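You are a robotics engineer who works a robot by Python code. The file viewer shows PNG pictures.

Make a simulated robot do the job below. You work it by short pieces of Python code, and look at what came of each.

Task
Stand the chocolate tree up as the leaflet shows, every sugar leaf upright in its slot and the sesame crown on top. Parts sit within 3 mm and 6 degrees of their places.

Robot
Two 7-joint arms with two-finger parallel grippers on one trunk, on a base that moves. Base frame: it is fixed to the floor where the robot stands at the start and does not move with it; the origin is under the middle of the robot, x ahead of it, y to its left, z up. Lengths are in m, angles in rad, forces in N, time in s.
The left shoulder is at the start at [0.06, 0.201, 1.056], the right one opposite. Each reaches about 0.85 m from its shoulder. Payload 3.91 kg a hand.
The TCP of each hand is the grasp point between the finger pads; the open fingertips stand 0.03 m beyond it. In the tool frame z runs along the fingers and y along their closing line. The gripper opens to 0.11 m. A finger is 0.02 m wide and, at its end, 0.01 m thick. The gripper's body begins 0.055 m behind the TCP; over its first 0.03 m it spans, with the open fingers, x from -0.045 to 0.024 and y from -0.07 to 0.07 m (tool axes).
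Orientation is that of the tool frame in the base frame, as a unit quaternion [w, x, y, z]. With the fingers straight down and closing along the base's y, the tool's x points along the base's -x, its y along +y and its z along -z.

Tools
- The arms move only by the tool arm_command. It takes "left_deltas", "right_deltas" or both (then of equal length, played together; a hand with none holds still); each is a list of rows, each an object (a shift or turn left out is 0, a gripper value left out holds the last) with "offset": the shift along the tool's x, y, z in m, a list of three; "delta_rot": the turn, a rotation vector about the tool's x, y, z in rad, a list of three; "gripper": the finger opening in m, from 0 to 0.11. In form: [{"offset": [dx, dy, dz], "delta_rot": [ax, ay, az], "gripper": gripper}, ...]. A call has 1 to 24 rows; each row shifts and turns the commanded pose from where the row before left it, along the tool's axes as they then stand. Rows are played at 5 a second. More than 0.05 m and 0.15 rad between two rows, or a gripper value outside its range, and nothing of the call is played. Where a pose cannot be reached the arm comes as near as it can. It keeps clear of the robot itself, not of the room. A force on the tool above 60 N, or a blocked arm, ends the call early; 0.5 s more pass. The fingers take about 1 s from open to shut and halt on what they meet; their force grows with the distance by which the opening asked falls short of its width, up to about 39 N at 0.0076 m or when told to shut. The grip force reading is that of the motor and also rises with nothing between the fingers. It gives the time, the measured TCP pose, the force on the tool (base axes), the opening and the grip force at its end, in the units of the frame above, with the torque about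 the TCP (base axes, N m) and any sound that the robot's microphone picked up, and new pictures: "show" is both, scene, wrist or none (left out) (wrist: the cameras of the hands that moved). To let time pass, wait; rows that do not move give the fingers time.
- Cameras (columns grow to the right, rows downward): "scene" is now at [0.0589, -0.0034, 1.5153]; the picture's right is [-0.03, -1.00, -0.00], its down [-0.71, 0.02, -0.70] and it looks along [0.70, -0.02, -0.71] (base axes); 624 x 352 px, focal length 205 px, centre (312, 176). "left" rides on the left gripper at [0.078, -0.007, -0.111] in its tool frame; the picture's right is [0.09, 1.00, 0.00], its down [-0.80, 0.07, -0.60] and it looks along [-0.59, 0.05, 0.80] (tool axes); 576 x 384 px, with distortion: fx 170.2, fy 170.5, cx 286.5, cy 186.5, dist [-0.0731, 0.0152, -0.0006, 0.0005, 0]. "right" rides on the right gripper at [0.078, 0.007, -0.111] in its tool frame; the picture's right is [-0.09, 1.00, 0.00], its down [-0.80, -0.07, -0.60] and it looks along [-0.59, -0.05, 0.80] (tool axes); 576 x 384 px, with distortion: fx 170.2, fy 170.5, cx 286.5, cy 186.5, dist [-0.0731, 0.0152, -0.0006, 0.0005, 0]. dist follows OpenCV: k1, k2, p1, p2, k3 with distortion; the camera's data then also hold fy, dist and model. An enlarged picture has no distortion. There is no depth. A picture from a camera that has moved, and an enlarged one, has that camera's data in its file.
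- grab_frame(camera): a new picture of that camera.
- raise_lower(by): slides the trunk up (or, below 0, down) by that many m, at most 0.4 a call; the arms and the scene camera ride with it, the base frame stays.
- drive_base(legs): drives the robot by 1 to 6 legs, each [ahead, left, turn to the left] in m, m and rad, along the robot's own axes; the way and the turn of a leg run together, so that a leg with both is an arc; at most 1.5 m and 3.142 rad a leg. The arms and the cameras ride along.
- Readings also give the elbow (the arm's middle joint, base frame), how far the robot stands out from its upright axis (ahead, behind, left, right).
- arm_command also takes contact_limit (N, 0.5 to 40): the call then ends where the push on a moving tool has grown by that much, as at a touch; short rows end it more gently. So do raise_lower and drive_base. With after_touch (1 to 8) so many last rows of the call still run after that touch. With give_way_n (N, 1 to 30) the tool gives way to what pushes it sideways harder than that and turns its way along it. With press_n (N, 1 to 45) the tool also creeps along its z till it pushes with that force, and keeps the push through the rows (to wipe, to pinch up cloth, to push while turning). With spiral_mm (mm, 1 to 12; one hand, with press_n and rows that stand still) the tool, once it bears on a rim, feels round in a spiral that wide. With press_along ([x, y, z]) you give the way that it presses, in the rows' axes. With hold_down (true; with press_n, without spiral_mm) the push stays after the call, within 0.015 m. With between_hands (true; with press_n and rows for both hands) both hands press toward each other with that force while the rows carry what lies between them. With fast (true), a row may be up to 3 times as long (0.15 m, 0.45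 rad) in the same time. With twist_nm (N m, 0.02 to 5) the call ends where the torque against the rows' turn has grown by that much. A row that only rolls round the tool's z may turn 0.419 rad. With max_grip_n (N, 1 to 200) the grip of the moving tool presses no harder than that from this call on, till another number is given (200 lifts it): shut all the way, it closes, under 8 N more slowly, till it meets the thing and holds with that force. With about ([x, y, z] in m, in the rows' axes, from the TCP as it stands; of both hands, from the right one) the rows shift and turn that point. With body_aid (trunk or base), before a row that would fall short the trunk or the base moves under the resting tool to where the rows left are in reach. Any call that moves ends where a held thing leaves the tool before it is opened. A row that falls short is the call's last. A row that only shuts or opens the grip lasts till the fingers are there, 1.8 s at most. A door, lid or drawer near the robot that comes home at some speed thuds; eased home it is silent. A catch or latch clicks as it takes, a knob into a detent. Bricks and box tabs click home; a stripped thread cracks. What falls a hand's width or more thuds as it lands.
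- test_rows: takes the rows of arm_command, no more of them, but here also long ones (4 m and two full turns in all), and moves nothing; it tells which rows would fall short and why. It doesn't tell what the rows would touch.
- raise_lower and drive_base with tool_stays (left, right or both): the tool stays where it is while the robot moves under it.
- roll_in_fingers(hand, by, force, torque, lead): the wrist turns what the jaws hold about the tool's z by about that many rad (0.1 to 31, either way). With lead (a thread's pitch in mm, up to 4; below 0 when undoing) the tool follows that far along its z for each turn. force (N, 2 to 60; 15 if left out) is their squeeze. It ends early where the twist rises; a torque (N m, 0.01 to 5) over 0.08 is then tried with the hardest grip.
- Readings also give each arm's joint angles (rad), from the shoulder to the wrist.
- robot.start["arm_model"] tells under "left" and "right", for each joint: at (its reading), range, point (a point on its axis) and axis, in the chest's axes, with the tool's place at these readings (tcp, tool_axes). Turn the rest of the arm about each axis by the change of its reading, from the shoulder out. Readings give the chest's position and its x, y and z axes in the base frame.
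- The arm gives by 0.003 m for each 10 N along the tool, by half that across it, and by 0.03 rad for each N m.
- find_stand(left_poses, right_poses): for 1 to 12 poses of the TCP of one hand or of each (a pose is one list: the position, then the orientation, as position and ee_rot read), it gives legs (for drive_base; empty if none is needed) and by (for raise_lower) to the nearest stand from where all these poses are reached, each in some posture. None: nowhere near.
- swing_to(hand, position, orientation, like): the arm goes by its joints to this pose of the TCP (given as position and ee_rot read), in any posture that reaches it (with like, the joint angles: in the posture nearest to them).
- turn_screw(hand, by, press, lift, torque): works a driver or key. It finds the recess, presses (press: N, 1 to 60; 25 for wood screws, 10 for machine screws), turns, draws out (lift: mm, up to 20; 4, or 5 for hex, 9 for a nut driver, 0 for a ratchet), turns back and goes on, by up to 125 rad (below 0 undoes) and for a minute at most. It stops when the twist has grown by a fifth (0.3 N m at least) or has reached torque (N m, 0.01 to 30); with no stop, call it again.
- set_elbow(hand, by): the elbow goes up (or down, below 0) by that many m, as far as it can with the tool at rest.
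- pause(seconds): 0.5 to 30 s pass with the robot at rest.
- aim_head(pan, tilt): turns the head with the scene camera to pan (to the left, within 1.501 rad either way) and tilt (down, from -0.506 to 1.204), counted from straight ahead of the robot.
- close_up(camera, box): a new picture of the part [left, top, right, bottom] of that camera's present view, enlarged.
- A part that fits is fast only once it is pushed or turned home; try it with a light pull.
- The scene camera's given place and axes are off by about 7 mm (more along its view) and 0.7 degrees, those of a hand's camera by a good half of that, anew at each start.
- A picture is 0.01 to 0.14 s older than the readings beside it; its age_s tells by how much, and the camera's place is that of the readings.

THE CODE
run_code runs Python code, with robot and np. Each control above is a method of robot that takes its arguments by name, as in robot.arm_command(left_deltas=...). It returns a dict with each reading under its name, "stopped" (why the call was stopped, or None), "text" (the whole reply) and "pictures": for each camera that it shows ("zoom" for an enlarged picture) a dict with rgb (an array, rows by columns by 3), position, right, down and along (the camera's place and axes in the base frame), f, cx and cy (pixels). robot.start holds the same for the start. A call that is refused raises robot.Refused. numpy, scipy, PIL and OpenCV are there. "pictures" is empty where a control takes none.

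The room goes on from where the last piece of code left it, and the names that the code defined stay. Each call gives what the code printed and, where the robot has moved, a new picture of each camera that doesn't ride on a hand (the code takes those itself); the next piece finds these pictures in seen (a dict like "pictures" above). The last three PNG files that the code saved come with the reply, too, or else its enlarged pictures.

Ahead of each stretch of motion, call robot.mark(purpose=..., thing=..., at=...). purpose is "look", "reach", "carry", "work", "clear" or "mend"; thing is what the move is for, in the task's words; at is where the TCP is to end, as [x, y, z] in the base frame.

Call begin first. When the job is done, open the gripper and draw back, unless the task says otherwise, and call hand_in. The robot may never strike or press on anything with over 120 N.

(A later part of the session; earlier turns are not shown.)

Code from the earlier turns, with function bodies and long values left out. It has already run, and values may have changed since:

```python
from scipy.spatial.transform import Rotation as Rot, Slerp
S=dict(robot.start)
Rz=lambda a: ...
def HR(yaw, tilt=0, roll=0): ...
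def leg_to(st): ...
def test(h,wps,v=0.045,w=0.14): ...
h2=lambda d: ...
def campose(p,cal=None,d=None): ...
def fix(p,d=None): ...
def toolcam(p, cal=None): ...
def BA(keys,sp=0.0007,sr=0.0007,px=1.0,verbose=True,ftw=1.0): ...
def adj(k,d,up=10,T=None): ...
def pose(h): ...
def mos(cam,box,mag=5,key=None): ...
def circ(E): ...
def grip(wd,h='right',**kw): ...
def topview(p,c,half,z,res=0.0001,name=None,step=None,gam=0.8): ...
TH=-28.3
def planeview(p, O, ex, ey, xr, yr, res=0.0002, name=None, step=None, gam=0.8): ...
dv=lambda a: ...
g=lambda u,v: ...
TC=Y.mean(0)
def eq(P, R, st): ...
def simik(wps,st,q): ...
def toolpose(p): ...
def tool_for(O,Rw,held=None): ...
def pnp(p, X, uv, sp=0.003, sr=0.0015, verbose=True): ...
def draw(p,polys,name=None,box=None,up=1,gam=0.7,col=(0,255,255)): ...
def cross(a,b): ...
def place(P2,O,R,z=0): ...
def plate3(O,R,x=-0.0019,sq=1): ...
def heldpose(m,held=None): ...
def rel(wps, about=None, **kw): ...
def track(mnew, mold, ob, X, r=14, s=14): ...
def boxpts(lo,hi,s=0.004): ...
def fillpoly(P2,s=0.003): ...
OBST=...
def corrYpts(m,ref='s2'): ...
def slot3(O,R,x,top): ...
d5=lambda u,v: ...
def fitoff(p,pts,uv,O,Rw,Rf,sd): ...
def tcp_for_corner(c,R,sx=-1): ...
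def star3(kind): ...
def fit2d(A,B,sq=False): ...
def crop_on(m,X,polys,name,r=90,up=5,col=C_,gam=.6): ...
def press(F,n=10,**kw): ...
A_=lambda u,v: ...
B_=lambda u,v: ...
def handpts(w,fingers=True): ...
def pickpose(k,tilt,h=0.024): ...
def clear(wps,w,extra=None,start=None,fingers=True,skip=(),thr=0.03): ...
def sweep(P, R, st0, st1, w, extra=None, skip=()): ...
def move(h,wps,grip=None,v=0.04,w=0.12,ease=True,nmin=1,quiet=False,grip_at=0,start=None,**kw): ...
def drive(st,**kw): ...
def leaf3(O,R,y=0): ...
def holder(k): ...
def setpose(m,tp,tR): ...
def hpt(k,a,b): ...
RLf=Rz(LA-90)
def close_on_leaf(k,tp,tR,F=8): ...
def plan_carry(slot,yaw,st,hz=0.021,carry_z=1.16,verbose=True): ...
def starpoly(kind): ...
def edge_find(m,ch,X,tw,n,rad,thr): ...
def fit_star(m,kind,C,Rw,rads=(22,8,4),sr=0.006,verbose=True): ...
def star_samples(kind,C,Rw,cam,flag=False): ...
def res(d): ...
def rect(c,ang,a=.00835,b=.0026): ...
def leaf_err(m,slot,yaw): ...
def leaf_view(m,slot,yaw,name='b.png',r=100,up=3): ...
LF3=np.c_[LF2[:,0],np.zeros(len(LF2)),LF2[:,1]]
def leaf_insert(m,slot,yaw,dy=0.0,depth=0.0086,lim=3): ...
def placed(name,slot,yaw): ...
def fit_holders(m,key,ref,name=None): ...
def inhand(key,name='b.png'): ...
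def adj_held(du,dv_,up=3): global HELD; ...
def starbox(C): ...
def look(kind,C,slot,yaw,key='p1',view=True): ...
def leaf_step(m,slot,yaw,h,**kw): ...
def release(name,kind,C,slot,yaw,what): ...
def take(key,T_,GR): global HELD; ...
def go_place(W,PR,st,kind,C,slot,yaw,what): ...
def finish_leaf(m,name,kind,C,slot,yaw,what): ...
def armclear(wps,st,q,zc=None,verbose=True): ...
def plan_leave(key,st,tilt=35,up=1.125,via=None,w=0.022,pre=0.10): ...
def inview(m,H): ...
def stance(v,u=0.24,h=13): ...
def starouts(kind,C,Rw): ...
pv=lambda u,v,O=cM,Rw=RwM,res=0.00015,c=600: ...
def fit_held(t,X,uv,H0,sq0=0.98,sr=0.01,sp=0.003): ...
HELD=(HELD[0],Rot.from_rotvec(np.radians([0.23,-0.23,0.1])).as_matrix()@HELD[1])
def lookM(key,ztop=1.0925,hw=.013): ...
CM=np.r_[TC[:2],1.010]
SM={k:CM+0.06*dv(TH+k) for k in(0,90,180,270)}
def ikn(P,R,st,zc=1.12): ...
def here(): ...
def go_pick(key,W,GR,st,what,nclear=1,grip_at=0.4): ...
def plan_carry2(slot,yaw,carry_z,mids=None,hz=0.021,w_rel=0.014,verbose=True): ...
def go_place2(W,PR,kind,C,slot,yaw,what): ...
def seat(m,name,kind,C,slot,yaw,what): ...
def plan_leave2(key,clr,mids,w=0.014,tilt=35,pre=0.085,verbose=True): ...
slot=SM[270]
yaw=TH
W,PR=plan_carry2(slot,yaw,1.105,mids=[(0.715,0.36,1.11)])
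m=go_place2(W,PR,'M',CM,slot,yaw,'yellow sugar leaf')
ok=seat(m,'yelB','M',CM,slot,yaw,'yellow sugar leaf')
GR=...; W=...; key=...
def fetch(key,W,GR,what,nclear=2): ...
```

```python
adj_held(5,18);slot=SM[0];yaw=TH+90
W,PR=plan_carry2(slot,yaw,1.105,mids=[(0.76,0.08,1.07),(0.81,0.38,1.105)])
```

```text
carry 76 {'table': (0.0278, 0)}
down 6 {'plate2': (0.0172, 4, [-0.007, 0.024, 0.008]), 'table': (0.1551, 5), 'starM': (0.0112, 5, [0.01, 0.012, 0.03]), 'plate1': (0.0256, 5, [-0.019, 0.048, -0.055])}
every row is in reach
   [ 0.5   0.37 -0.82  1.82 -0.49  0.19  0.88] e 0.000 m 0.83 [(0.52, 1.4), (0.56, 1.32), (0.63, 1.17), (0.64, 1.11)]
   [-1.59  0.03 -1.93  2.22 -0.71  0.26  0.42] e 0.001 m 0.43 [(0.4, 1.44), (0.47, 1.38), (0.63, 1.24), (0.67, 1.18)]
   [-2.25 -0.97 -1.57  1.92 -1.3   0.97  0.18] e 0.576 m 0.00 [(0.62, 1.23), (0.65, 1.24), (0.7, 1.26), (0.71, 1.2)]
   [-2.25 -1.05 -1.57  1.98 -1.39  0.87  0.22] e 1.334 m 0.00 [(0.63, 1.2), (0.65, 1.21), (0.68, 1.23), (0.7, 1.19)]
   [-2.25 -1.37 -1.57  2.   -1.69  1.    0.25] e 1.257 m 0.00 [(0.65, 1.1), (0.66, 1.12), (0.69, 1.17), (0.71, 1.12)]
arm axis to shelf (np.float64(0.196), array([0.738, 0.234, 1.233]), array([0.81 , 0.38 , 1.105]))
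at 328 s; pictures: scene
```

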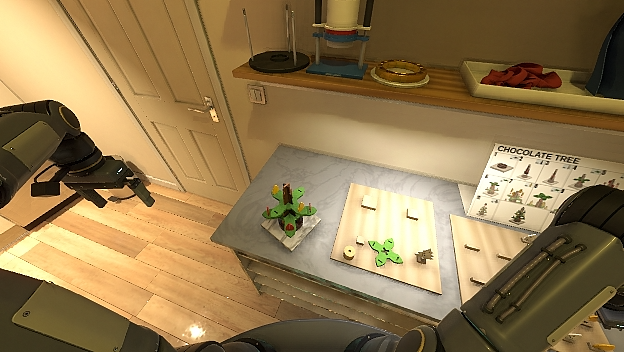

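```python
p,R0=pose('right');P,R=PR;q0=np.array(S['right_joint angles']);top=np.r_[P[:2],1.105]
def yawR(f): return Slerp([0,1],Rot.from_matrix([R0,R]))(f).as_matrix()
for name,pts in {'a':[((0.66,-0.34,1.0),.1),((0.88,0.0,1.03),.55),((0.86,0.25,1.07),.9),((0.815,0.40,1.105),1)],
 'b':[((0.66,-0.34,1.0),.2),((0.84,-0.08,1.02),.75),((0.84,0.2,1.06),1),((0.815,0.40,1.105),1)],
 'c':[((0.66,-0.34,1.0),.0),((0.84,0.0,1.02),.25),((0.84,0.25,1.07),.7),((0.815,0.40,1.105),1)]}.items():
    W_=[(np.array(a),yawR(f)) for a,f in pts]+[(top,R)];print(name);armclear([(p,R0)]+W_+[(P,R)],here(),q0)
```

```text
a
   [ 0.68  0.46 -0.66  1.59 -0.39  0.32  0.83] e 0.000 m 1.07 [(0.54, 1.37), (0.58, 1.31), (0.67, 1.17), (0.68, 1.11)]
   [ 0.31  0.37 -0.19  1.79 -0.6   0.25  0.36] e 0.001 m 0.86 [(0.52, 1.4), (0.6, 1.34), (0.76, 1.2), (0.8, 1.14)]
   [ 0.48  0.44  0.52  1.78 -0.38  0.49 -0.42] e 0.000 m 0.87 [(0.54, 1.39), (0.61, 1.34), (0.75, 1.24), (0.78, 1.18)]
   [ 0.14  0.53  0.55  1.71 -0.47  0.6  -0.29] e 0.000 m 0.95 [(0.57, 1.39), (0.61, 1.35), (0.72, 1.27), (0.73, 1.22)]
   [-0.08  0.65  0.47  1.59 -0.55  0.61 -0.12] e 0.000 m 1.07 [(0.58, 1.38), (0.62, 1.35), (0.71, 1.27), (0.72, 1.22)]
   [-0.08  0.69  0.43  1.63 -0.59  0.52 -0.1 ] e 0.000 m 1.03 [(0.59, 1.37), (0.63, 1.33), (0.71, 1.24), (0.72, 1.18)]
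arm axis to shelf (np.float64(0.15), array([0.778, 0.166, 1.238]), array([0.86, 0.25, 1.07]))
b
   [ 1.02  0.37 -0.27  1.63 -0.36  0.23  0.45] e 0.001 m 1.02 [(0.5, 1.38), (0.54, 1.31), (0.64, 1.17), (0.66, 1.11)]
   [ 1.49  0.53  0.93  1.64 -0.31  0.57 -0.82] e 0.000 m 0.76 [(0.47, 1.34), (0.55, 1.29), (0.74, 1.19), (0.78, 1.13)]
   [ 0.98  0.56  1.    1.76 -0.44  0.71 -0.78] e 0.000 m 0.90 [(0.54, 1.34), (0.61, 1.3), (0.77, 1.23), (0.78, 1.17)]
   [ 0.27  0.59  0.75  1.71 -0.66  0.65 -0.15] e 0.000 m 0.95 [(0.58, 1.37), (0.63, 1.34), (0.72, 1.27), (0.73, 1.22)]
   [ 0.04  0.7   0.66  1.59 -0.75  0.67  0.01] e 0.000 m 1.07 [(0.6, 1.36), (0.64, 1.33), (0.71, 1.27), (0.72, 1.22)]
   [ 0.04  0.73  0.61  1.63 -0.79  0.58  0.04] e 0.000 m 1.03 [(0.61, 1.35), (0.64, 1.32), (0.71, 1.24), (0.72, 1.18)]
arm axis to shelf (np.float64(0.141), array([0.784, 0.096, 1.228]), array([0.84, 0.2 , 1.06]))
c
   [ 0.54  0.57 -0.83  1.5  -0.34  0.48  1.11] e 0.000 m 1.15 [(0.58, 1.36), (0.61, 1.3), (0.7, 1.17), (0.7, 1.11)]
   [-0.45  0.66 -1.01  1.81 -0.58  0.45  1.38] e 0.000 m 0.84 [(0.54, 1.4), (0.61, 1.33), (0.76, 1.19), (0.79, 1.13)]
   [-0.43  0.37 -0.4   1.95 -0.67  0.31  0.56] e 0.001 m 0.71 [(0.49, 1.43), (0.55, 1.37), (0.69, 1.24), (0.73, 1.18)]
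   [ 0.    0.5   0.36  1.71 -0.28  0.57 -0.43] e 0.000 m 0.95 [(0.55, 1.4), (0.6, 1.36), (0.72, 1.27), (0.73, 1.22)]
   [-0.21  0.62  0.28  1.59 -0.36  0.57 -0.26] e 0.000 m 1.07 [(0.56, 1.39), (0.61, 1.36), (0.71, 1.27), (0.72, 1.22)]
   [-0.2   0.66  0.25  1.63 -0.38  0.48 -0.25] e 0.000 m 1.03 [(0.57, 1.39), (0.62, 1.34), (0.71, 1.24), (0.72, 1.18)]
arm axis to shelf (np.float64(0.168), array([0.778, 0.1  , 1.188]), array([0.84, 0.  , 1.02]))
at 328 s; pictures: none, as the robot has not moved
```

```python
def plan_carry3(slot,yaw,pts,topz,hz=0.021,w_rel=0.014,verbose=True):
    P,R=tool_for(slot+[0,0,hz],Rz(yaw));p,R0=pose('right');ex=LF3@HELD[1].T+HELD[0];top=np.r_[P[:2],topz]
    sl=Slerp([0,1],Rot.from_matrix([R0,R]));W=[(np.array(a),sl(f).as_matrix()) for a,f in pts]+[(top,R)]
    print('carry',end=' ');o=clear(W,0.003,ex);print('down',end=' ');clear([(P-[0,0,hz],R)],w_rel,start=(top,R))
    test('right',W+[(P-[0,0,hz],R)]);q=armclear([(p,R0)]+W+[(P-[0,0,hz],R)],here(),np.array(S['right_joint angles']),verbose=verbose)
    ok=q[1]>0.3 and all(v[0]>0.015 for k,v in o.items())
    return W,(P,R),ok
W,PR,ok=plan_carry3(slot,yaw,[((0.665,-0.335,1.0),.05),((0.85,0.0,1.035),.42),((0.85,0.25,1.075),.82),((0.815,0.40,1.105),1)],1.105)
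if ok: m=go_place2(W,PR,'M',CM,slot,yaw,'yellow sugar leaf')
```

```text
carry 81 {'table': (0.0278, 0)}
down 6 {'plate2': (0.0172, 4, [-0.007, 0.024, 0.008]), 'table': (0.1551, 5), 'starM': (0.0112, 5, [0.01, 0.012, 0.03]), 'plate1': (0.0256, 5, [-0.019, 0.048, -0.055])}
every row is in reach
   [ 0.56  0.52 -0.78  1.55 -0.37  0.4   1.  ] e 0.000 m 1.10 [(0.56, 1.37), (0.6, 1.3), (0.69, 1.17), (0.69, 1.11)]
   [-0.27  0.43 -0.81  1.89 -0.73  0.26  0.96] e 0.000 m 0.77 [(0.52, 1.42), (0.59, 1.35), (0.74, 1.2), (0.77, 1.15)]
   [ 0.11  0.35  0.13  1.87 -0.39  0.37 -0.13] e 0.001 m 0.78 [(0.51, 1.42), (0.58, 1.36), (0.72, 1.24), (0.75, 1.19)]
   [ 0.03  0.5   0.4   1.71 -0.32  0.57 -0.4 ] e 0.000 m 0.95 [(0.55, 1.4), (0.61, 1.36), (0.72, 1.27), (0.73, 1.22)]
   [-0.18  0.62  0.32  1.59 -0.4   0.58 -0.23] e 0.000 m 1.07 [(0.57, 1.39), (0.61, 1.35), (0.71, 1.27), (0.72, 1.22)]
   [-0.17  0.7   0.27  1.65 -0.44  0.43 -0.21] e 0.000 m 1.00 [(0.58, 1.38), (0.62, 1.33), (0.71, 1.22), (0.72, 1.16)]
arm axis to shelf (np.float64(0.172), array([0.77 , 0.198, 1.21 ]), array([0.85 , 0.25 , 1.075]))
F [0.7, -0.2, 0.2] w 0.0019 g 21.1 J [-0.18, 0.66, 0.27, 1.62, -0.42, 0.49, -0.21] stop  | p [0.818  0.4693 1.0727] err [ 3.9 -1.5  0.3] [ 0.01 -0.22 -0.42]
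star fit n 148 med|e| 0.12 mean 0.06 d mm [-1.04  0.74  1.59] [-0.01  0.04 -0.53]
tab rel slot mm [ 0.64 -4.39 11.8 ] deg [-0.16 -0.08 -0.95]
F [1.0, 0.0, 0.2] w 0.0019 g 20.3 J [-0.18, 0.68, 0.28, 1.63, -0.42, 0.47, -0.23] stop  | p [0.8148 0.4701 1.0663] err [ 0.9 -0.6  2.9] [-0.15 -0.05  0.38]
star fit n 152 med|e| 0.13 mean 0.05 d mm [-1.22  1.96  0.18] [ 0.12  0.05 -0.81]
tab rel slot mm [ 0.94 -0.94  4.21] deg [-0.21 -0.08 -0.19]
at 336 s; pictures: scene, a.png, b.png
```

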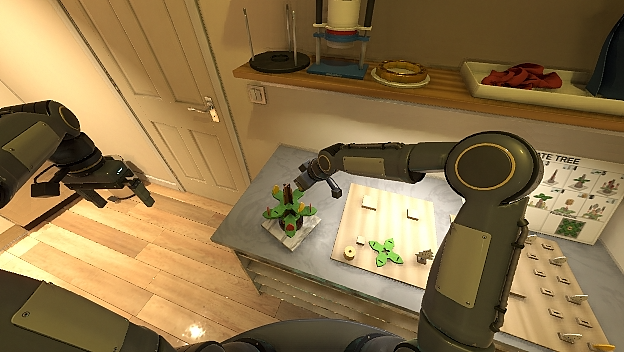

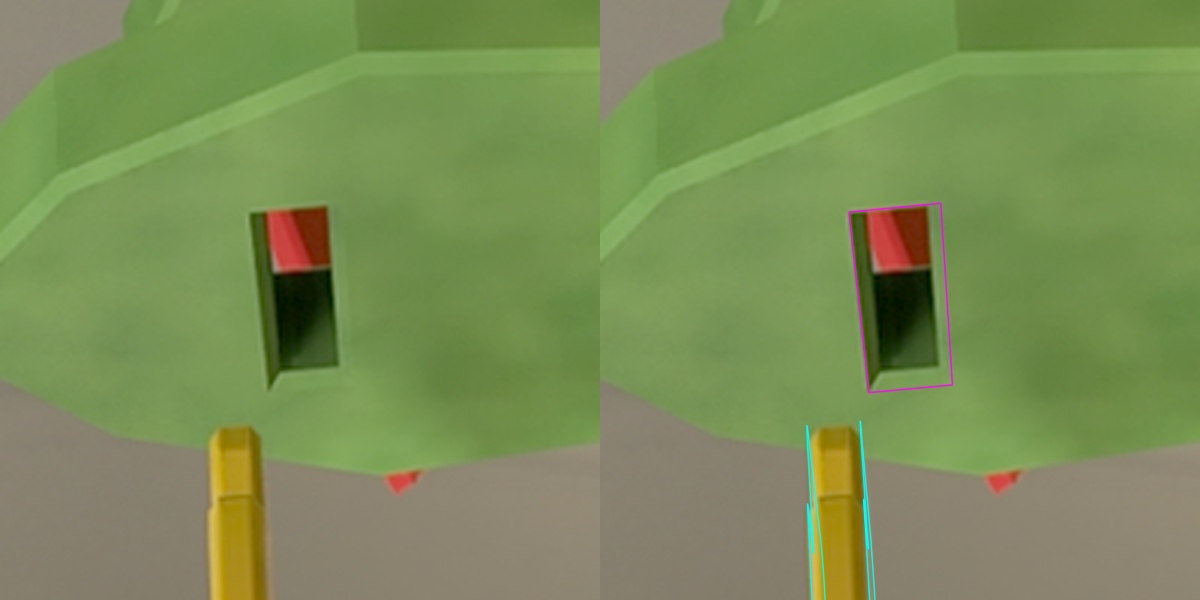

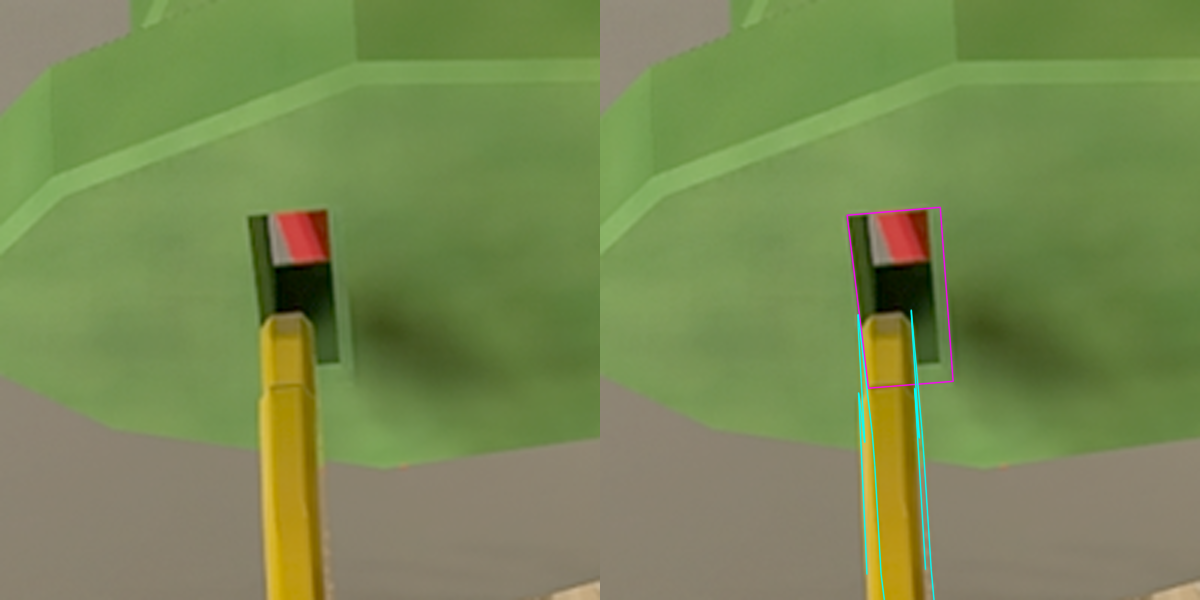

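```python
ok=seat(m,'yelC','M',CM,slot,yaw,'yellow sugar leaf');print(ok)
def plan_leave3(key,clr,pts,w=0.014,tilt=35,pre=0.085,verbose=True):
    G,Rg=pickpose(key,tilt);p,R=pose('right');sl=Slerp([0,1],Rot.from_matrix([R,Rg]))
    W=[(p+np.array(a),R) for a in clr]+[(np.array(a),sl(f).as_matrix()) for a,f in pts]+[(G+[0.004,0.008,pre],Rg)]
    print('leave',end=' ');clear(W,w);print('down',end=' ');clear([(G+[0,0,.038],Rg),(G,Rg)],0.022,start=W[-1]);test('right',W+[(G,Rg)])
    armclear([(p,R)]+W+[(G,Rg)],here(),np.array(S['right_joint angles']),verbose=verbose)
    return W,(G,Rg)
if ok: key='R1';W,GR=plan_leave3(key,[(0,0,.04),(0.005,-0.04,.052)],[((0.85,0.25,1.08),.15),((0.84,0.0,1.04),.58),((0.68,-0.28,1.015),.93)])
```

```text
tab rel slot mm [ 0.94 -0.94  4.21] deg [-0.21 -0.08 -0.19]
F [-0.5, 0.3, 0.4] w 0.0019 g 21.0 J [-0.18, 0.68, 0.28, 1.64, -0.43, 0.46, -0.22] stop  | p [0.8148 0.4709 1.0621] err [ 1.3  1.2 -1.2] [ 0.1   0.25 -0.01]
star fit n 153 med|e| 0.12 mean 0.04 d mm [-1.8   0.77  1.31] [-0.   -0.11 -0.59]
tab rel slot mm [ 0.26 -0.17  1.09] deg [-0.14 -0.03  0.03]
tab rel slot mm [ 0.26 -0.17  1.09] deg [-0.14 -0.03  0.03]
F [0.4, 0.5, 1.2] w 0.0019 g 20.7 J [-0.18, 0.69, 0.26, 1.66, -0.44, 0.43, -0.22] stop  | p [0.8119 0.47   1.0538] err [-2.7 -0.7  1.4] [-0.14 -0.1   0.02]
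star fit n 164 med|e| 0.16 mean 0.05 d mm [ 2.46  0.95 -0.18] [ 0.09 -0.02  0.17]
tab rel slot mm [ 0.28  0.26 -8.57] deg [-0.17  0.    0.81]
star fit n 165 med|e| 0.13 mean 0.05 d mm [ 2.45  1.6  -0.44] [-0.05  0.01  0.16]
True
leave 84 {'yelC': (0.0056, 0, [-0.01, -0.007, 0.024]), 'plate2': (0.0157, 0, [-0.011, 0.024, 0.008]), 'table': (0.1082, 83)}
down 9 {'table': (0.0232, 8), 'lfR1': (0.011, 6, [0.004, -0.011, 0.03])}
every row is in reach
   [-0.16  0.63  0.32  1.61 -0.39  0.54 -0.25] e 0.000 m 1.04 [(0.57, 1.39), (0.61, 1.35), (0.71, 1.26), (0.72, 1.2)]
   [-0.05  0.56  0.37  1.65 -0.34  0.57 -0.35] e 0.000 m 1.00 [(0.56, 1.39), (0.61, 1.36), (0.72, 1.27), (0.73, 1.22)]
   [ 0.23  0.35  0.24  1.85 -0.28  0.42 -0.33] e 0.000 m 0.81 [(0.52, 1.41), (0.58, 1.36), (0.73, 1.25), (0.76, 1.19)]
   [-0.31  0.4  -0.84  1.92 -0.76  0.26  0.97] e 0.000 m 0.73 [(0.51, 1.43), (0.58, 1.36), (0.73, 1.21), (0.76, 1.15)]
   [ 0.3   0.46 -0.94  1.7  -0.47  0.38  1.11] e 0.000 m 0.95 [(0.55, 1.39), (0.59, 1.32), (0.69, 1.18), (0.7, 1.13)]
   [ 0.74  0.43 -0.78  1.64 -0.33  0.33  0.91] e 0.000 m 1.01 [(0.53, 1.38), (0.55, 1.31), (0.6, 1.17), (0.6, 1.12)]
   [ 0.86  0.64 -0.71  1.63 -0.27  0.15  0.95] e 0.000 m 1.02 [(0.57, 1.32), (0.58, 1.25), (0.6, 1.09), (0.6, 1.03)]
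arm axis to shelf (np.float64(0.165), array([0.771, 0.187, 1.223]), array([0.85, 0.25, 1.08]))
at 339 s; pictures: scene, b.png, c.png
```

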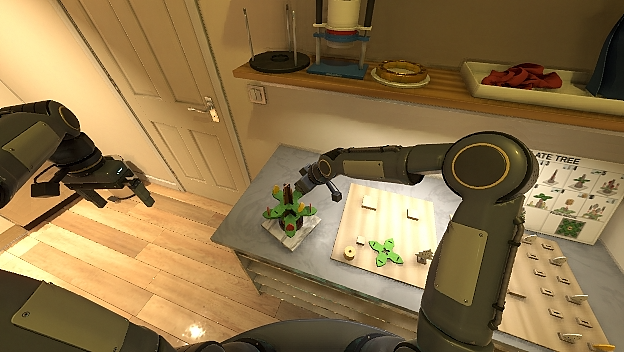

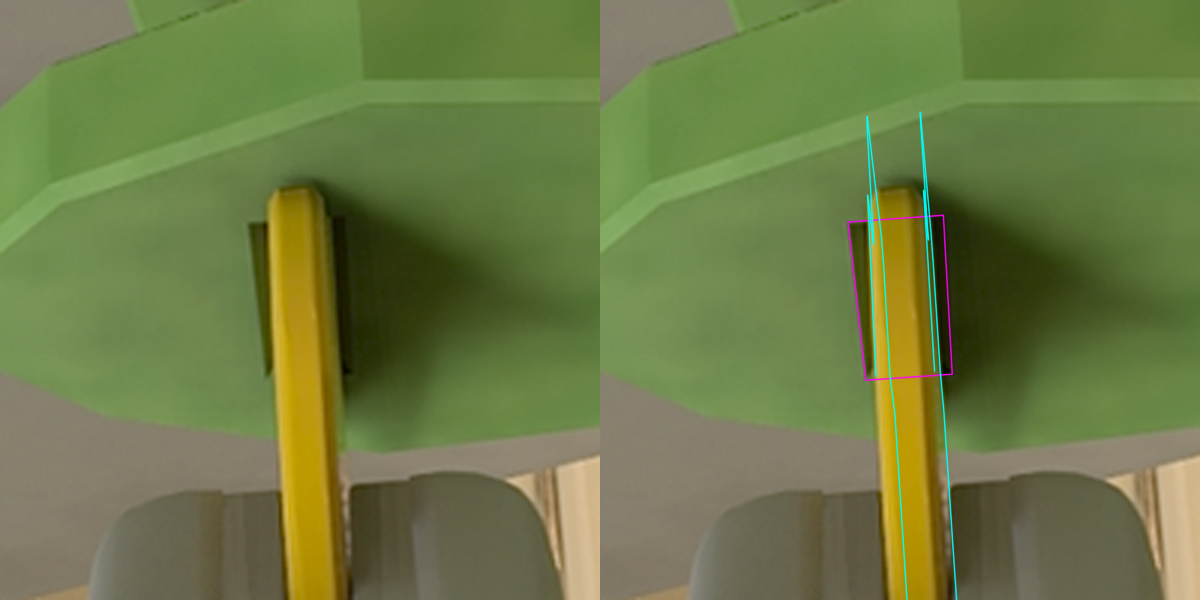

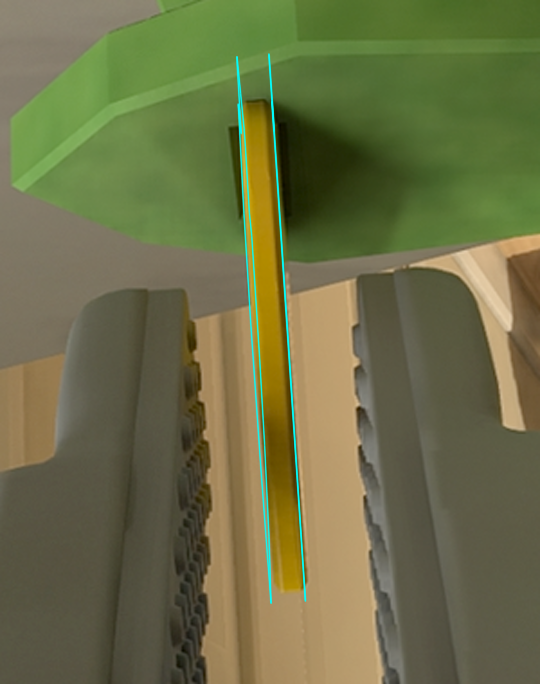

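```python
fetch(key,W,GR,'yellow sugar leaf')
```

```text
F [-0.2, 0.0, -0.2] w 0.0219 g 0.1 J [0.84, 0.52, -0.71, 1.66, -0.34, 0.22, 0.96] stop  | p [ 0.5526 -0.3708  0.9593] err [-4.3 -0.3  1.7] [-0.04 -0.08 -0.1 ]
holders n 3 rms 0.4 d [ 0.58 -0.69 -3.18] [0.02 0.04 0.04]
tool vs plan [ 1.47 -3.43 36.53] [ 0.05 -0.02 -0.06]
F [0.5, -0.2, 0.1] w 0.0219 g 0.1 J [0.85, 0.62, -0.71, 1.65, -0.32, 0.15, 1.0] stop  | p [ 0.5582 -0.3695  0.9229] err [1.3 1.1 3.4] [-0.05 -0.03 -0.03]
holders n 5 rms 0.47 d [-0.39 -0.11 -1.92] [-0.02 -0.   -0.02]
tool vs plan [-1.09  0.67  1.51] [ 0.04 -0.07 -0.05]
grip w 0.0024 g 10.9 F [0.1, -0.5, 0.0]
holders n 3 rms 0.35 d [ 0.96 -0.12 -1.94] [-0.01 -0.    0.  ]
moved while closing [ 0.38 -0.41 -0.33]
F [0.0, 0.7, -0.3] w 0.0023 g 10.4 J [0.84, 0.56, -0.71, 1.65, -0.32, 0.2, 0.97] stop  | p [ 0.5592 -0.3706  0.9465] err [ 2.8 -0.6 -1.5] [-0.06 -0.06  0.  ]
at 353 s; pictures: scene, a.png, b.png
```

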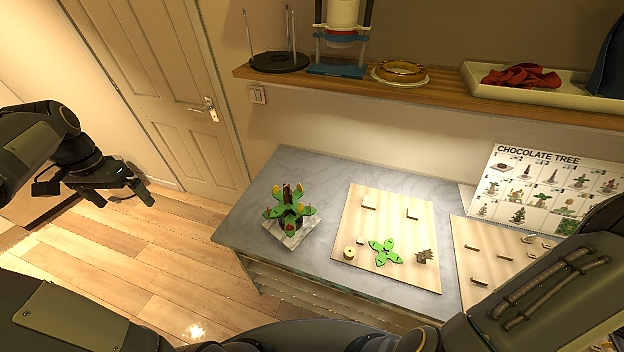

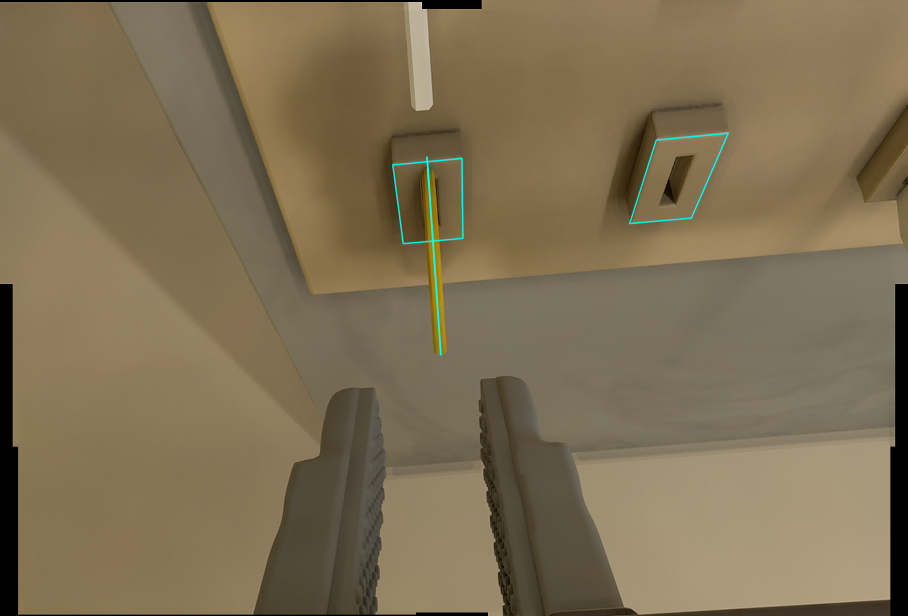

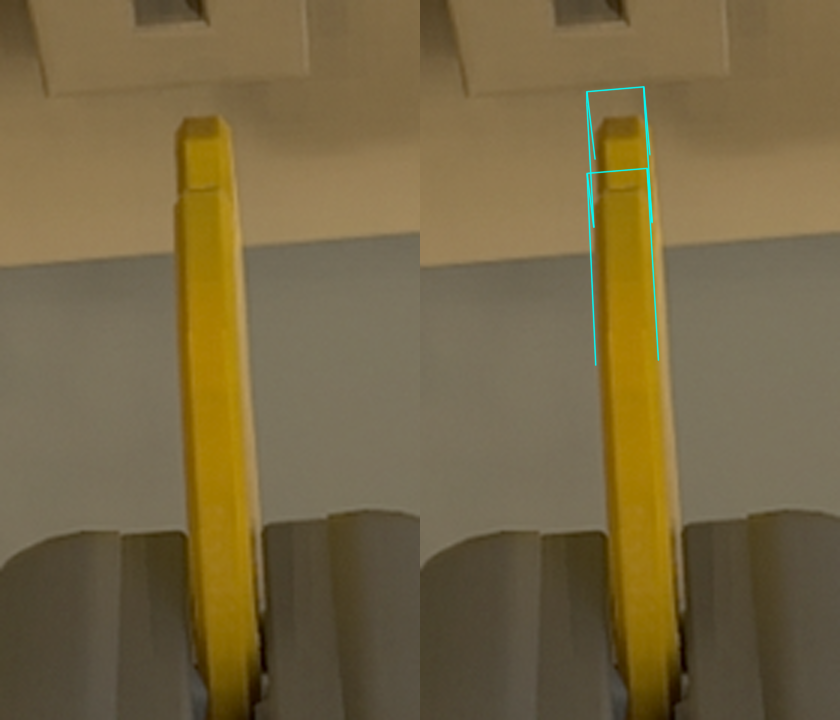

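```python
adj_held(6,21);slot=SM[180];yaw=TH+90
W,PR,ok=plan_carry3(slot,yaw,[((0.62,-0.345,1.0),.05),((0.84,0.0,1.04),.45),((0.81,0.25,1.10),.85),((0.70,0.43,1.135),1)],1.115)
if ok: m=go_place2(W,PR,'M',CM,slot,yaw,'yellow sugar leaf')
```

```text
carry 91 {'table': (0.027, 0), 'plate2': (0.0286, 88, [-0.007, -0.012, 0.03])}
down 7 {'plate2': (0.0171, 5, [-0.007, -0.024, 0.008]), 'table': (0.1561, 6), 'starM': (0.0122, 6, [0.01, -0.015, 0.03])}
every row is in reach
   [ 0.66  0.45 -0.74  1.63 -0.4   0.33  0.94] e 0.000 m 1.03 [(0.54, 1.38), (0.57, 1.31), (0.64, 1.17), (0.65, 1.11)]
   [-0.23  0.36 -0.76  1.93 -0.76  0.25  0.88] e 0.000 m 0.73 [(0.5, 1.43), (0.57, 1.36), (0.72, 1.21), (0.76, 1.15)]
   [ 0.03  0.21  0.06  1.96 -0.19  0.43 -0.36] e 0.000 m 0.69 [(0.47, 1.43), (0.54, 1.38), (0.69, 1.27), (0.72, 1.21)]
   [-0.34  0.28  0.22  1.96 -0.3   0.52 -0.15] e 0.000 m 0.69 [(0.48, 1.44), (0.52, 1.39), (0.6, 1.3), (0.61, 1.25)]
   [-0.57  0.55  0.12  1.76 -0.43  0.49  0.09] e 0.000 m 0.90 [(0.51, 1.42), (0.54, 1.38), (0.6, 1.28), (0.61, 1.23)]
   [-0.6   0.65  0.03  1.84 -0.48  0.3   0.14] e 0.000 m 0.82 [(0.52, 1.41), (0.54, 1.35), (0.6, 1.22), (0.61, 1.16)]
arm axis to shelf (np.float64(0.188), array([0.745, 0.047, 1.192]), array([0.84, 0.  , 1.04]))
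F [0.0, 0.0, -0.2] w 0.0023 g 10.8 J [-0.6, 0.62, 0.07, 1.81, -0.5, 0.37, 0.16] stop  | p [0.7106 0.5284 1.0719] err [ 2.1  0.7 -1.5] [-0.25 -0.04 -0.45]
star fit n 142 med|e| 0.15 mean 0.06 d mm [ 0.8  -0.2   0.93] [0.03 0.09 0.4 ]
tab rel slot mm [ 1.6  -1.42  9.32] deg [-0.06  0.22 -0.05]
F [0.7, -0.1, 0.5] w 0.0023 g 10.5 J [-0.61, 0.62, 0.05, 1.83, -0.51, 0.34, 0.18] stop  | p [0.7054 0.5277 1.0661] err [-3.1 -0.   1. ] [-0.03 -0.09  0.12]
star fit n 142 med|e| 0.14 mean 0.05 d mm [2.4  0.5  1.14] [0.04 0.15 0.28]
tab rel slot mm [-0.17  1.41  3.66] deg [-0.1   0.21 -0.05]
at 363 s; pictures: scene, a.png, b.png
```

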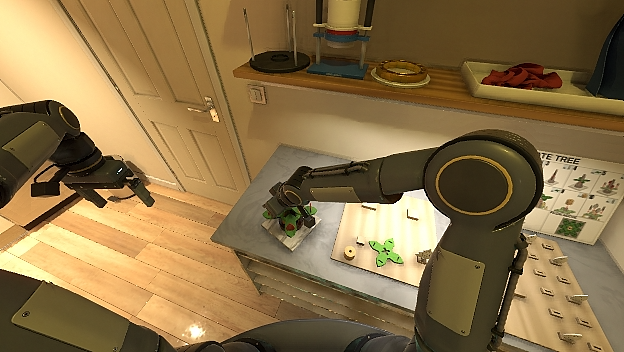

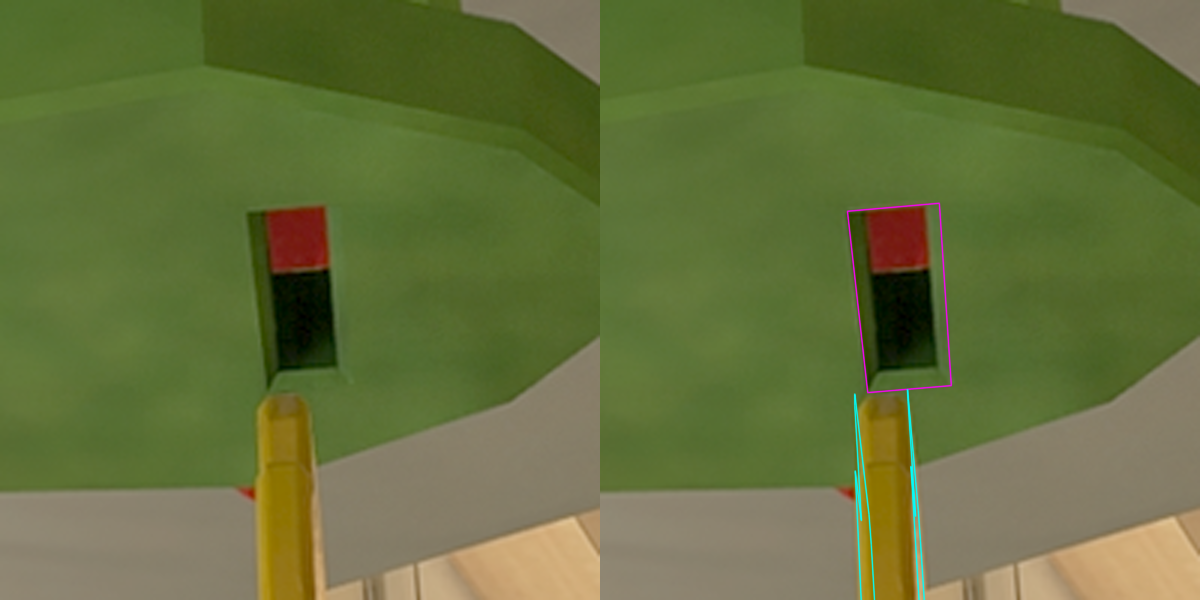

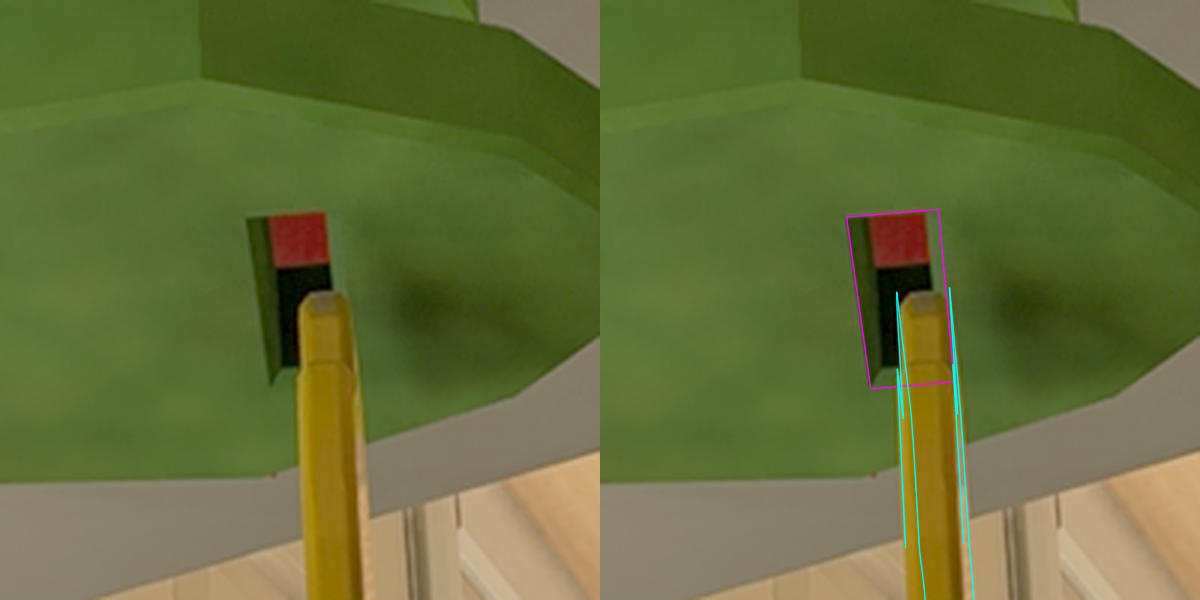

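```python
ok=seat(m,'yelD','M',CM,slot,yaw,'yellow sugar leaf');print(ok)
```

```text
tab rel slot mm [-0.17  1.41  3.66] deg [-0.1   0.21 -0.05]
F [1.1, 0.6, 0.1] w 0.0023 g 10.8 J [-0.6, 0.62, 0.05, 1.83, -0.51, 0.34, 0.17] stop  | p [0.7073 0.5264 1.0637] err [ 0.6 -0.8  0.1] [-0.06  0.12 -0.11]
star fit n 145 med|e| 0.14 mean 0.04 d mm [1.71 0.4  1.54] [0.11 0.06 0.38]
tab rel slot mm [-0.73 -0.13  1.92] deg [-0.07  0.23 -0.06]
tab rel slot mm [-0.73 -0.13  1.92] deg [-0.07  0.23 -0.06]
F [0.2, 0.0, 2.0] w 0.0023 g 10.3 J [-0.61, 0.65, 0.03, 1.83, -0.52, 0.31, 0.18] stop  | p [0.7076 0.5282 1.0533] err [0.  1.1 0.1] [0.08 0.01 0.19]
star fit n 148 med|e| 0.15 mean 0.04 d mm [1.94 0.09 1.77] [0.01 0.05 0.16]
tab rel slot mm [ 0.69 -0.38 -8.49] deg [-0.07  0.24 -0.11]
star fit n 149 med|e| 0.16 mean 0.02 d mm [1.96 0.12 1.15] [0.   0.05 0.16]
True
at 366 s; pictures: scene, b.png, c.png
```

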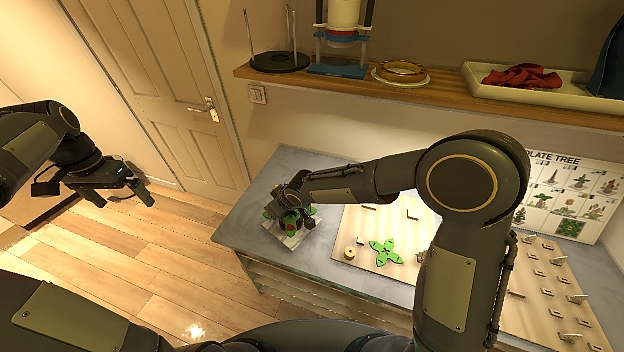

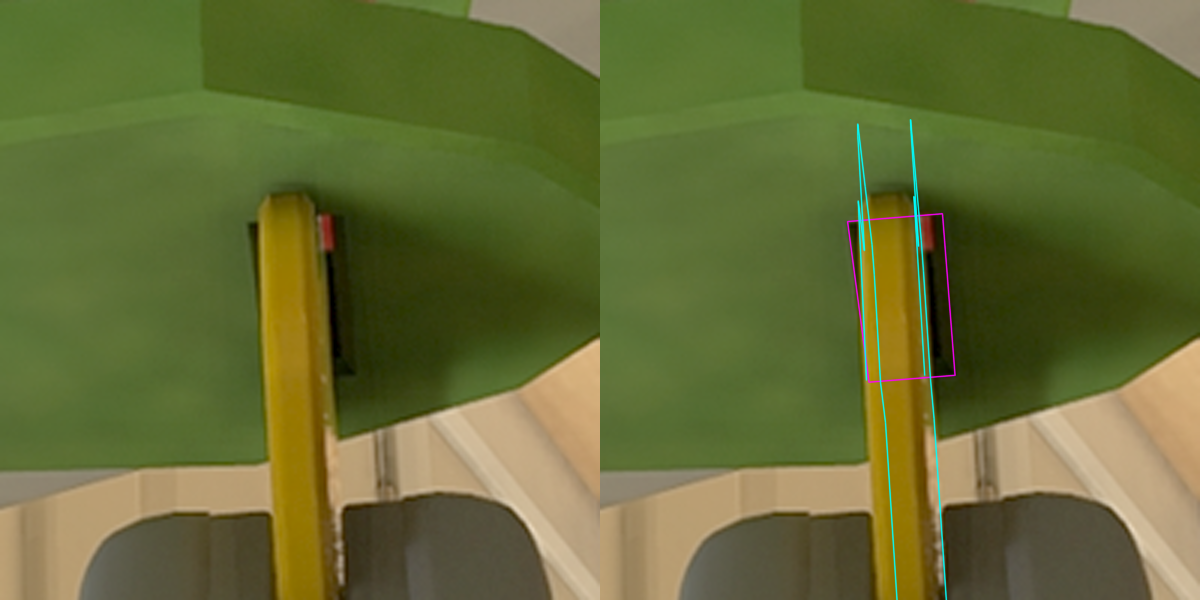

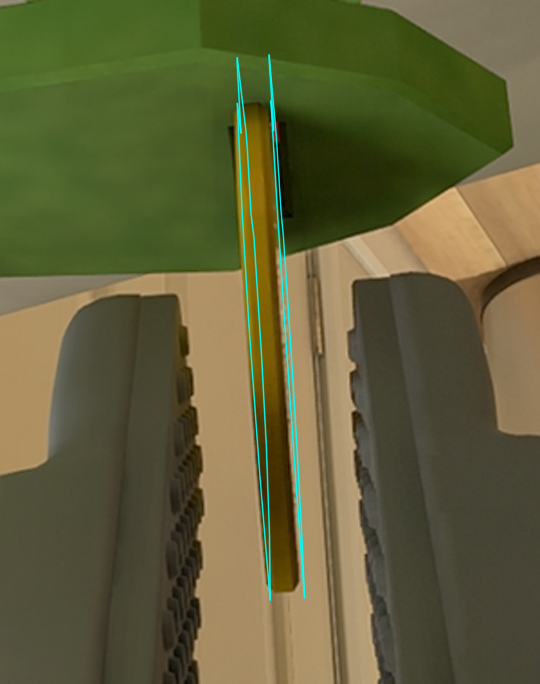

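```python
cS=np.array([0.7155,0.1535,0.875]);yS=18.
Rs=HR(yS,0);Gs=cS+[0,0,-.007+.0297]
p,R=pose('right');q=np.array(S['right_joint angles']);sl=Slerp([0,1],Rot.from_matrix([R,Rs]))
OBST['blk']=boxpts((-.014,-.014,0),(.014,.014,.018))@Rz(-7).T+[0.74,0.239,0.866]
W=[(p+[0,0,.04],R),(p+[-0.02,-0.03,.06],R),(np.array([0.70,0.33,1.07]),sl(.45).as_matrix()),(Gs+[0,0.01,.08],Rs),(Gs+[0,0,.035],Rs)]
clear(W,0.014);clear(W[3:]+[(Gs,Rs)],0.085,start=W[2])
CS=np.r_[TC[:2],1.070];Rt=HR(TH+90,0);Pt=CS+[0,0,-.007+.0297]
W2=[(Gs,Rs),(Gs+[0,0,.07],Rs),(np.array([0.755,0.38,1.135]),HR(52,0)),(Pt+[0,0,.052],Rt),(Pt,Rt)]
clear(W2[2:],0.064,start=W2[1]);armclear([(p,R)]+W+W2,here(),q);test('right',W+W2)
```

```text
43 {'yelD': (0.006, 0, [0.004, -0.007, 0.016]), 'starM': (0.0125, 0, [0.01, 0.012, 0.03]), 'table': (0.0367, 42), 'plate2': (0.0241, 3, [-0.011, -0.024, 0.004]), 'starS0': (0.0277, 42, [-0.001, 0.012, 0.03])}
24 {'table': (0.0017, 23), 'starS0': (0.0057, 23, [0.01, -0.042, 0.022])}
41 {'table': (0.0717, 0), 'plate1': (0.0277, 32, [-0.01, 0.032, 0.03]), 'plate2': (0.0139, 40, [-0.004, -0.032, 0.03]), 'yelC': (0.0216, 40, [-0.004, -0.043, 0.027]), 'yelD': (0.0234, 40, [0.01, 0.043, 0.027])}
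   [-0.58  0.58  0.1   1.79 -0.47  0.43  0.13] e 0.000 m 0.87 [(0.51, 1.42), (0.54, 1.37), (0.59, 1.26), (0.61, 1.2)]
   [-0.56  0.46  0.12  1.88 -0.45  0.46  0.12] e 0.000 m 0.77 [(0.49, 1.43), (0.52, 1.38), (0.58, 1.28), (0.59, 1.22)]
   [-0.36  0.26 -0.    2.07 -0.36  0.64  0.08] e 0.000 m 0.58 [(0.47, 1.44), (0.52, 1.38), (0.62, 1.26), (0.63, 1.2)]
   [-0.1   0.38 -0.24  2.06 -0.4   0.71  0.09] e 0.000 m 0.59 [(0.51, 1.42), (0.57, 1.34), (0.69, 1.18), (0.69, 1.11)]
   [-0.04  0.49 -0.27  2.08 -0.42  0.56  0.07] e 0.000 m 0.57 [(0.55, 1.4), (0.59, 1.32), (0.69, 1.14), (0.69, 1.07)]
   [-0.01  0.6  -0.28  2.08 -0.44  0.44  0.09] e 0.000 m 0.57 [(0.58, 1.38), (0.61, 1.29), (0.69, 1.1), (0.69, 1.03)]
   [-0.06  0.4  -0.25  2.07 -0.41  0.67  0.06] e 0.000 m 0.59 [(0.52, 1.42), (0.58, 1.34), (0.69, 1.17), (0.69, 1.1)]
   [-0.44  0.55  0.05  1.45 -0.34  1.32 -0.09] e 0.000 m 0.69 [(0.53, 1.42), (0.58, 1.39), (0.7, 1.34), (0.7, 1.27)]
   [-0.58  0.89  0.1   0.98 -0.35  1.5  -0.13] e 0.000 m 0.50 [(0.55, 1.37), (0.6, 1.36), (0.7, 1.35), (0.7, 1.28)]
   [-0.56  0.91  0.09  1.1  -0.36  1.36 -0.11] e 0.000 m 0.65 [(0.56, 1.36), (0.6, 1.34), (0.7, 1.3), (0.7, 1.23)]
arm axis to shelf (np.float64(0.187), array([0.755, 0.38 , 1.34 ]), array([0.755, 0.38 , 1.135]))
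every row is in reach
at 366 s; pictures: scene
```

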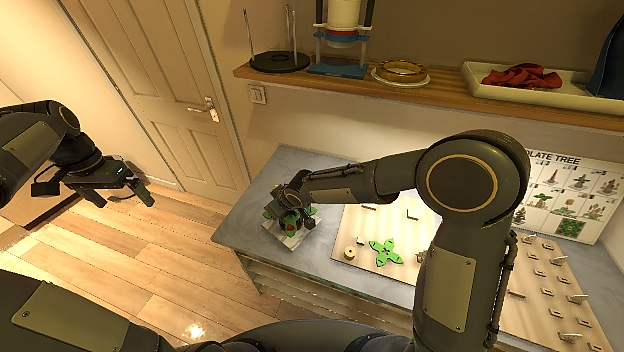

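```python
r=move('right',W[:2],v=0.03,quiet=True)
robot.mark(purpose='reach',thing='small star',at=[float(x) for x in Gs])
r=move('right',W[2:],v=0.035,w=0.11,grip=0.088,grip_at=0.3)
m=mos('right',[205,95,385,235],6,'t1');RwS=Rz(yS)
draw(m,starouts('S',cS,RwS),'b.png',up=0.8,gam=.8,col=(255,0,255))
im=planeview(m,cS,Rz(yS+45)[:,0],Rz(yS+45)[:,1],(-.072,.072),(-.072,.072),res=0.00012,name='a.png',step=0.01)
```

```text
F [-0.4, -0.7, -0.6] w 0.0884 g 0.1 J [-0.04, 0.49, -0.26, 2.09, -0.42, 0.54, 0.08] stop  | p [0.7176 0.1533 0.9322] err [ 2.1 -0.2 -0.5] [ 0.33 -0.44  0.24]
at 371 s; pictures: scene, b.png, a.png
```

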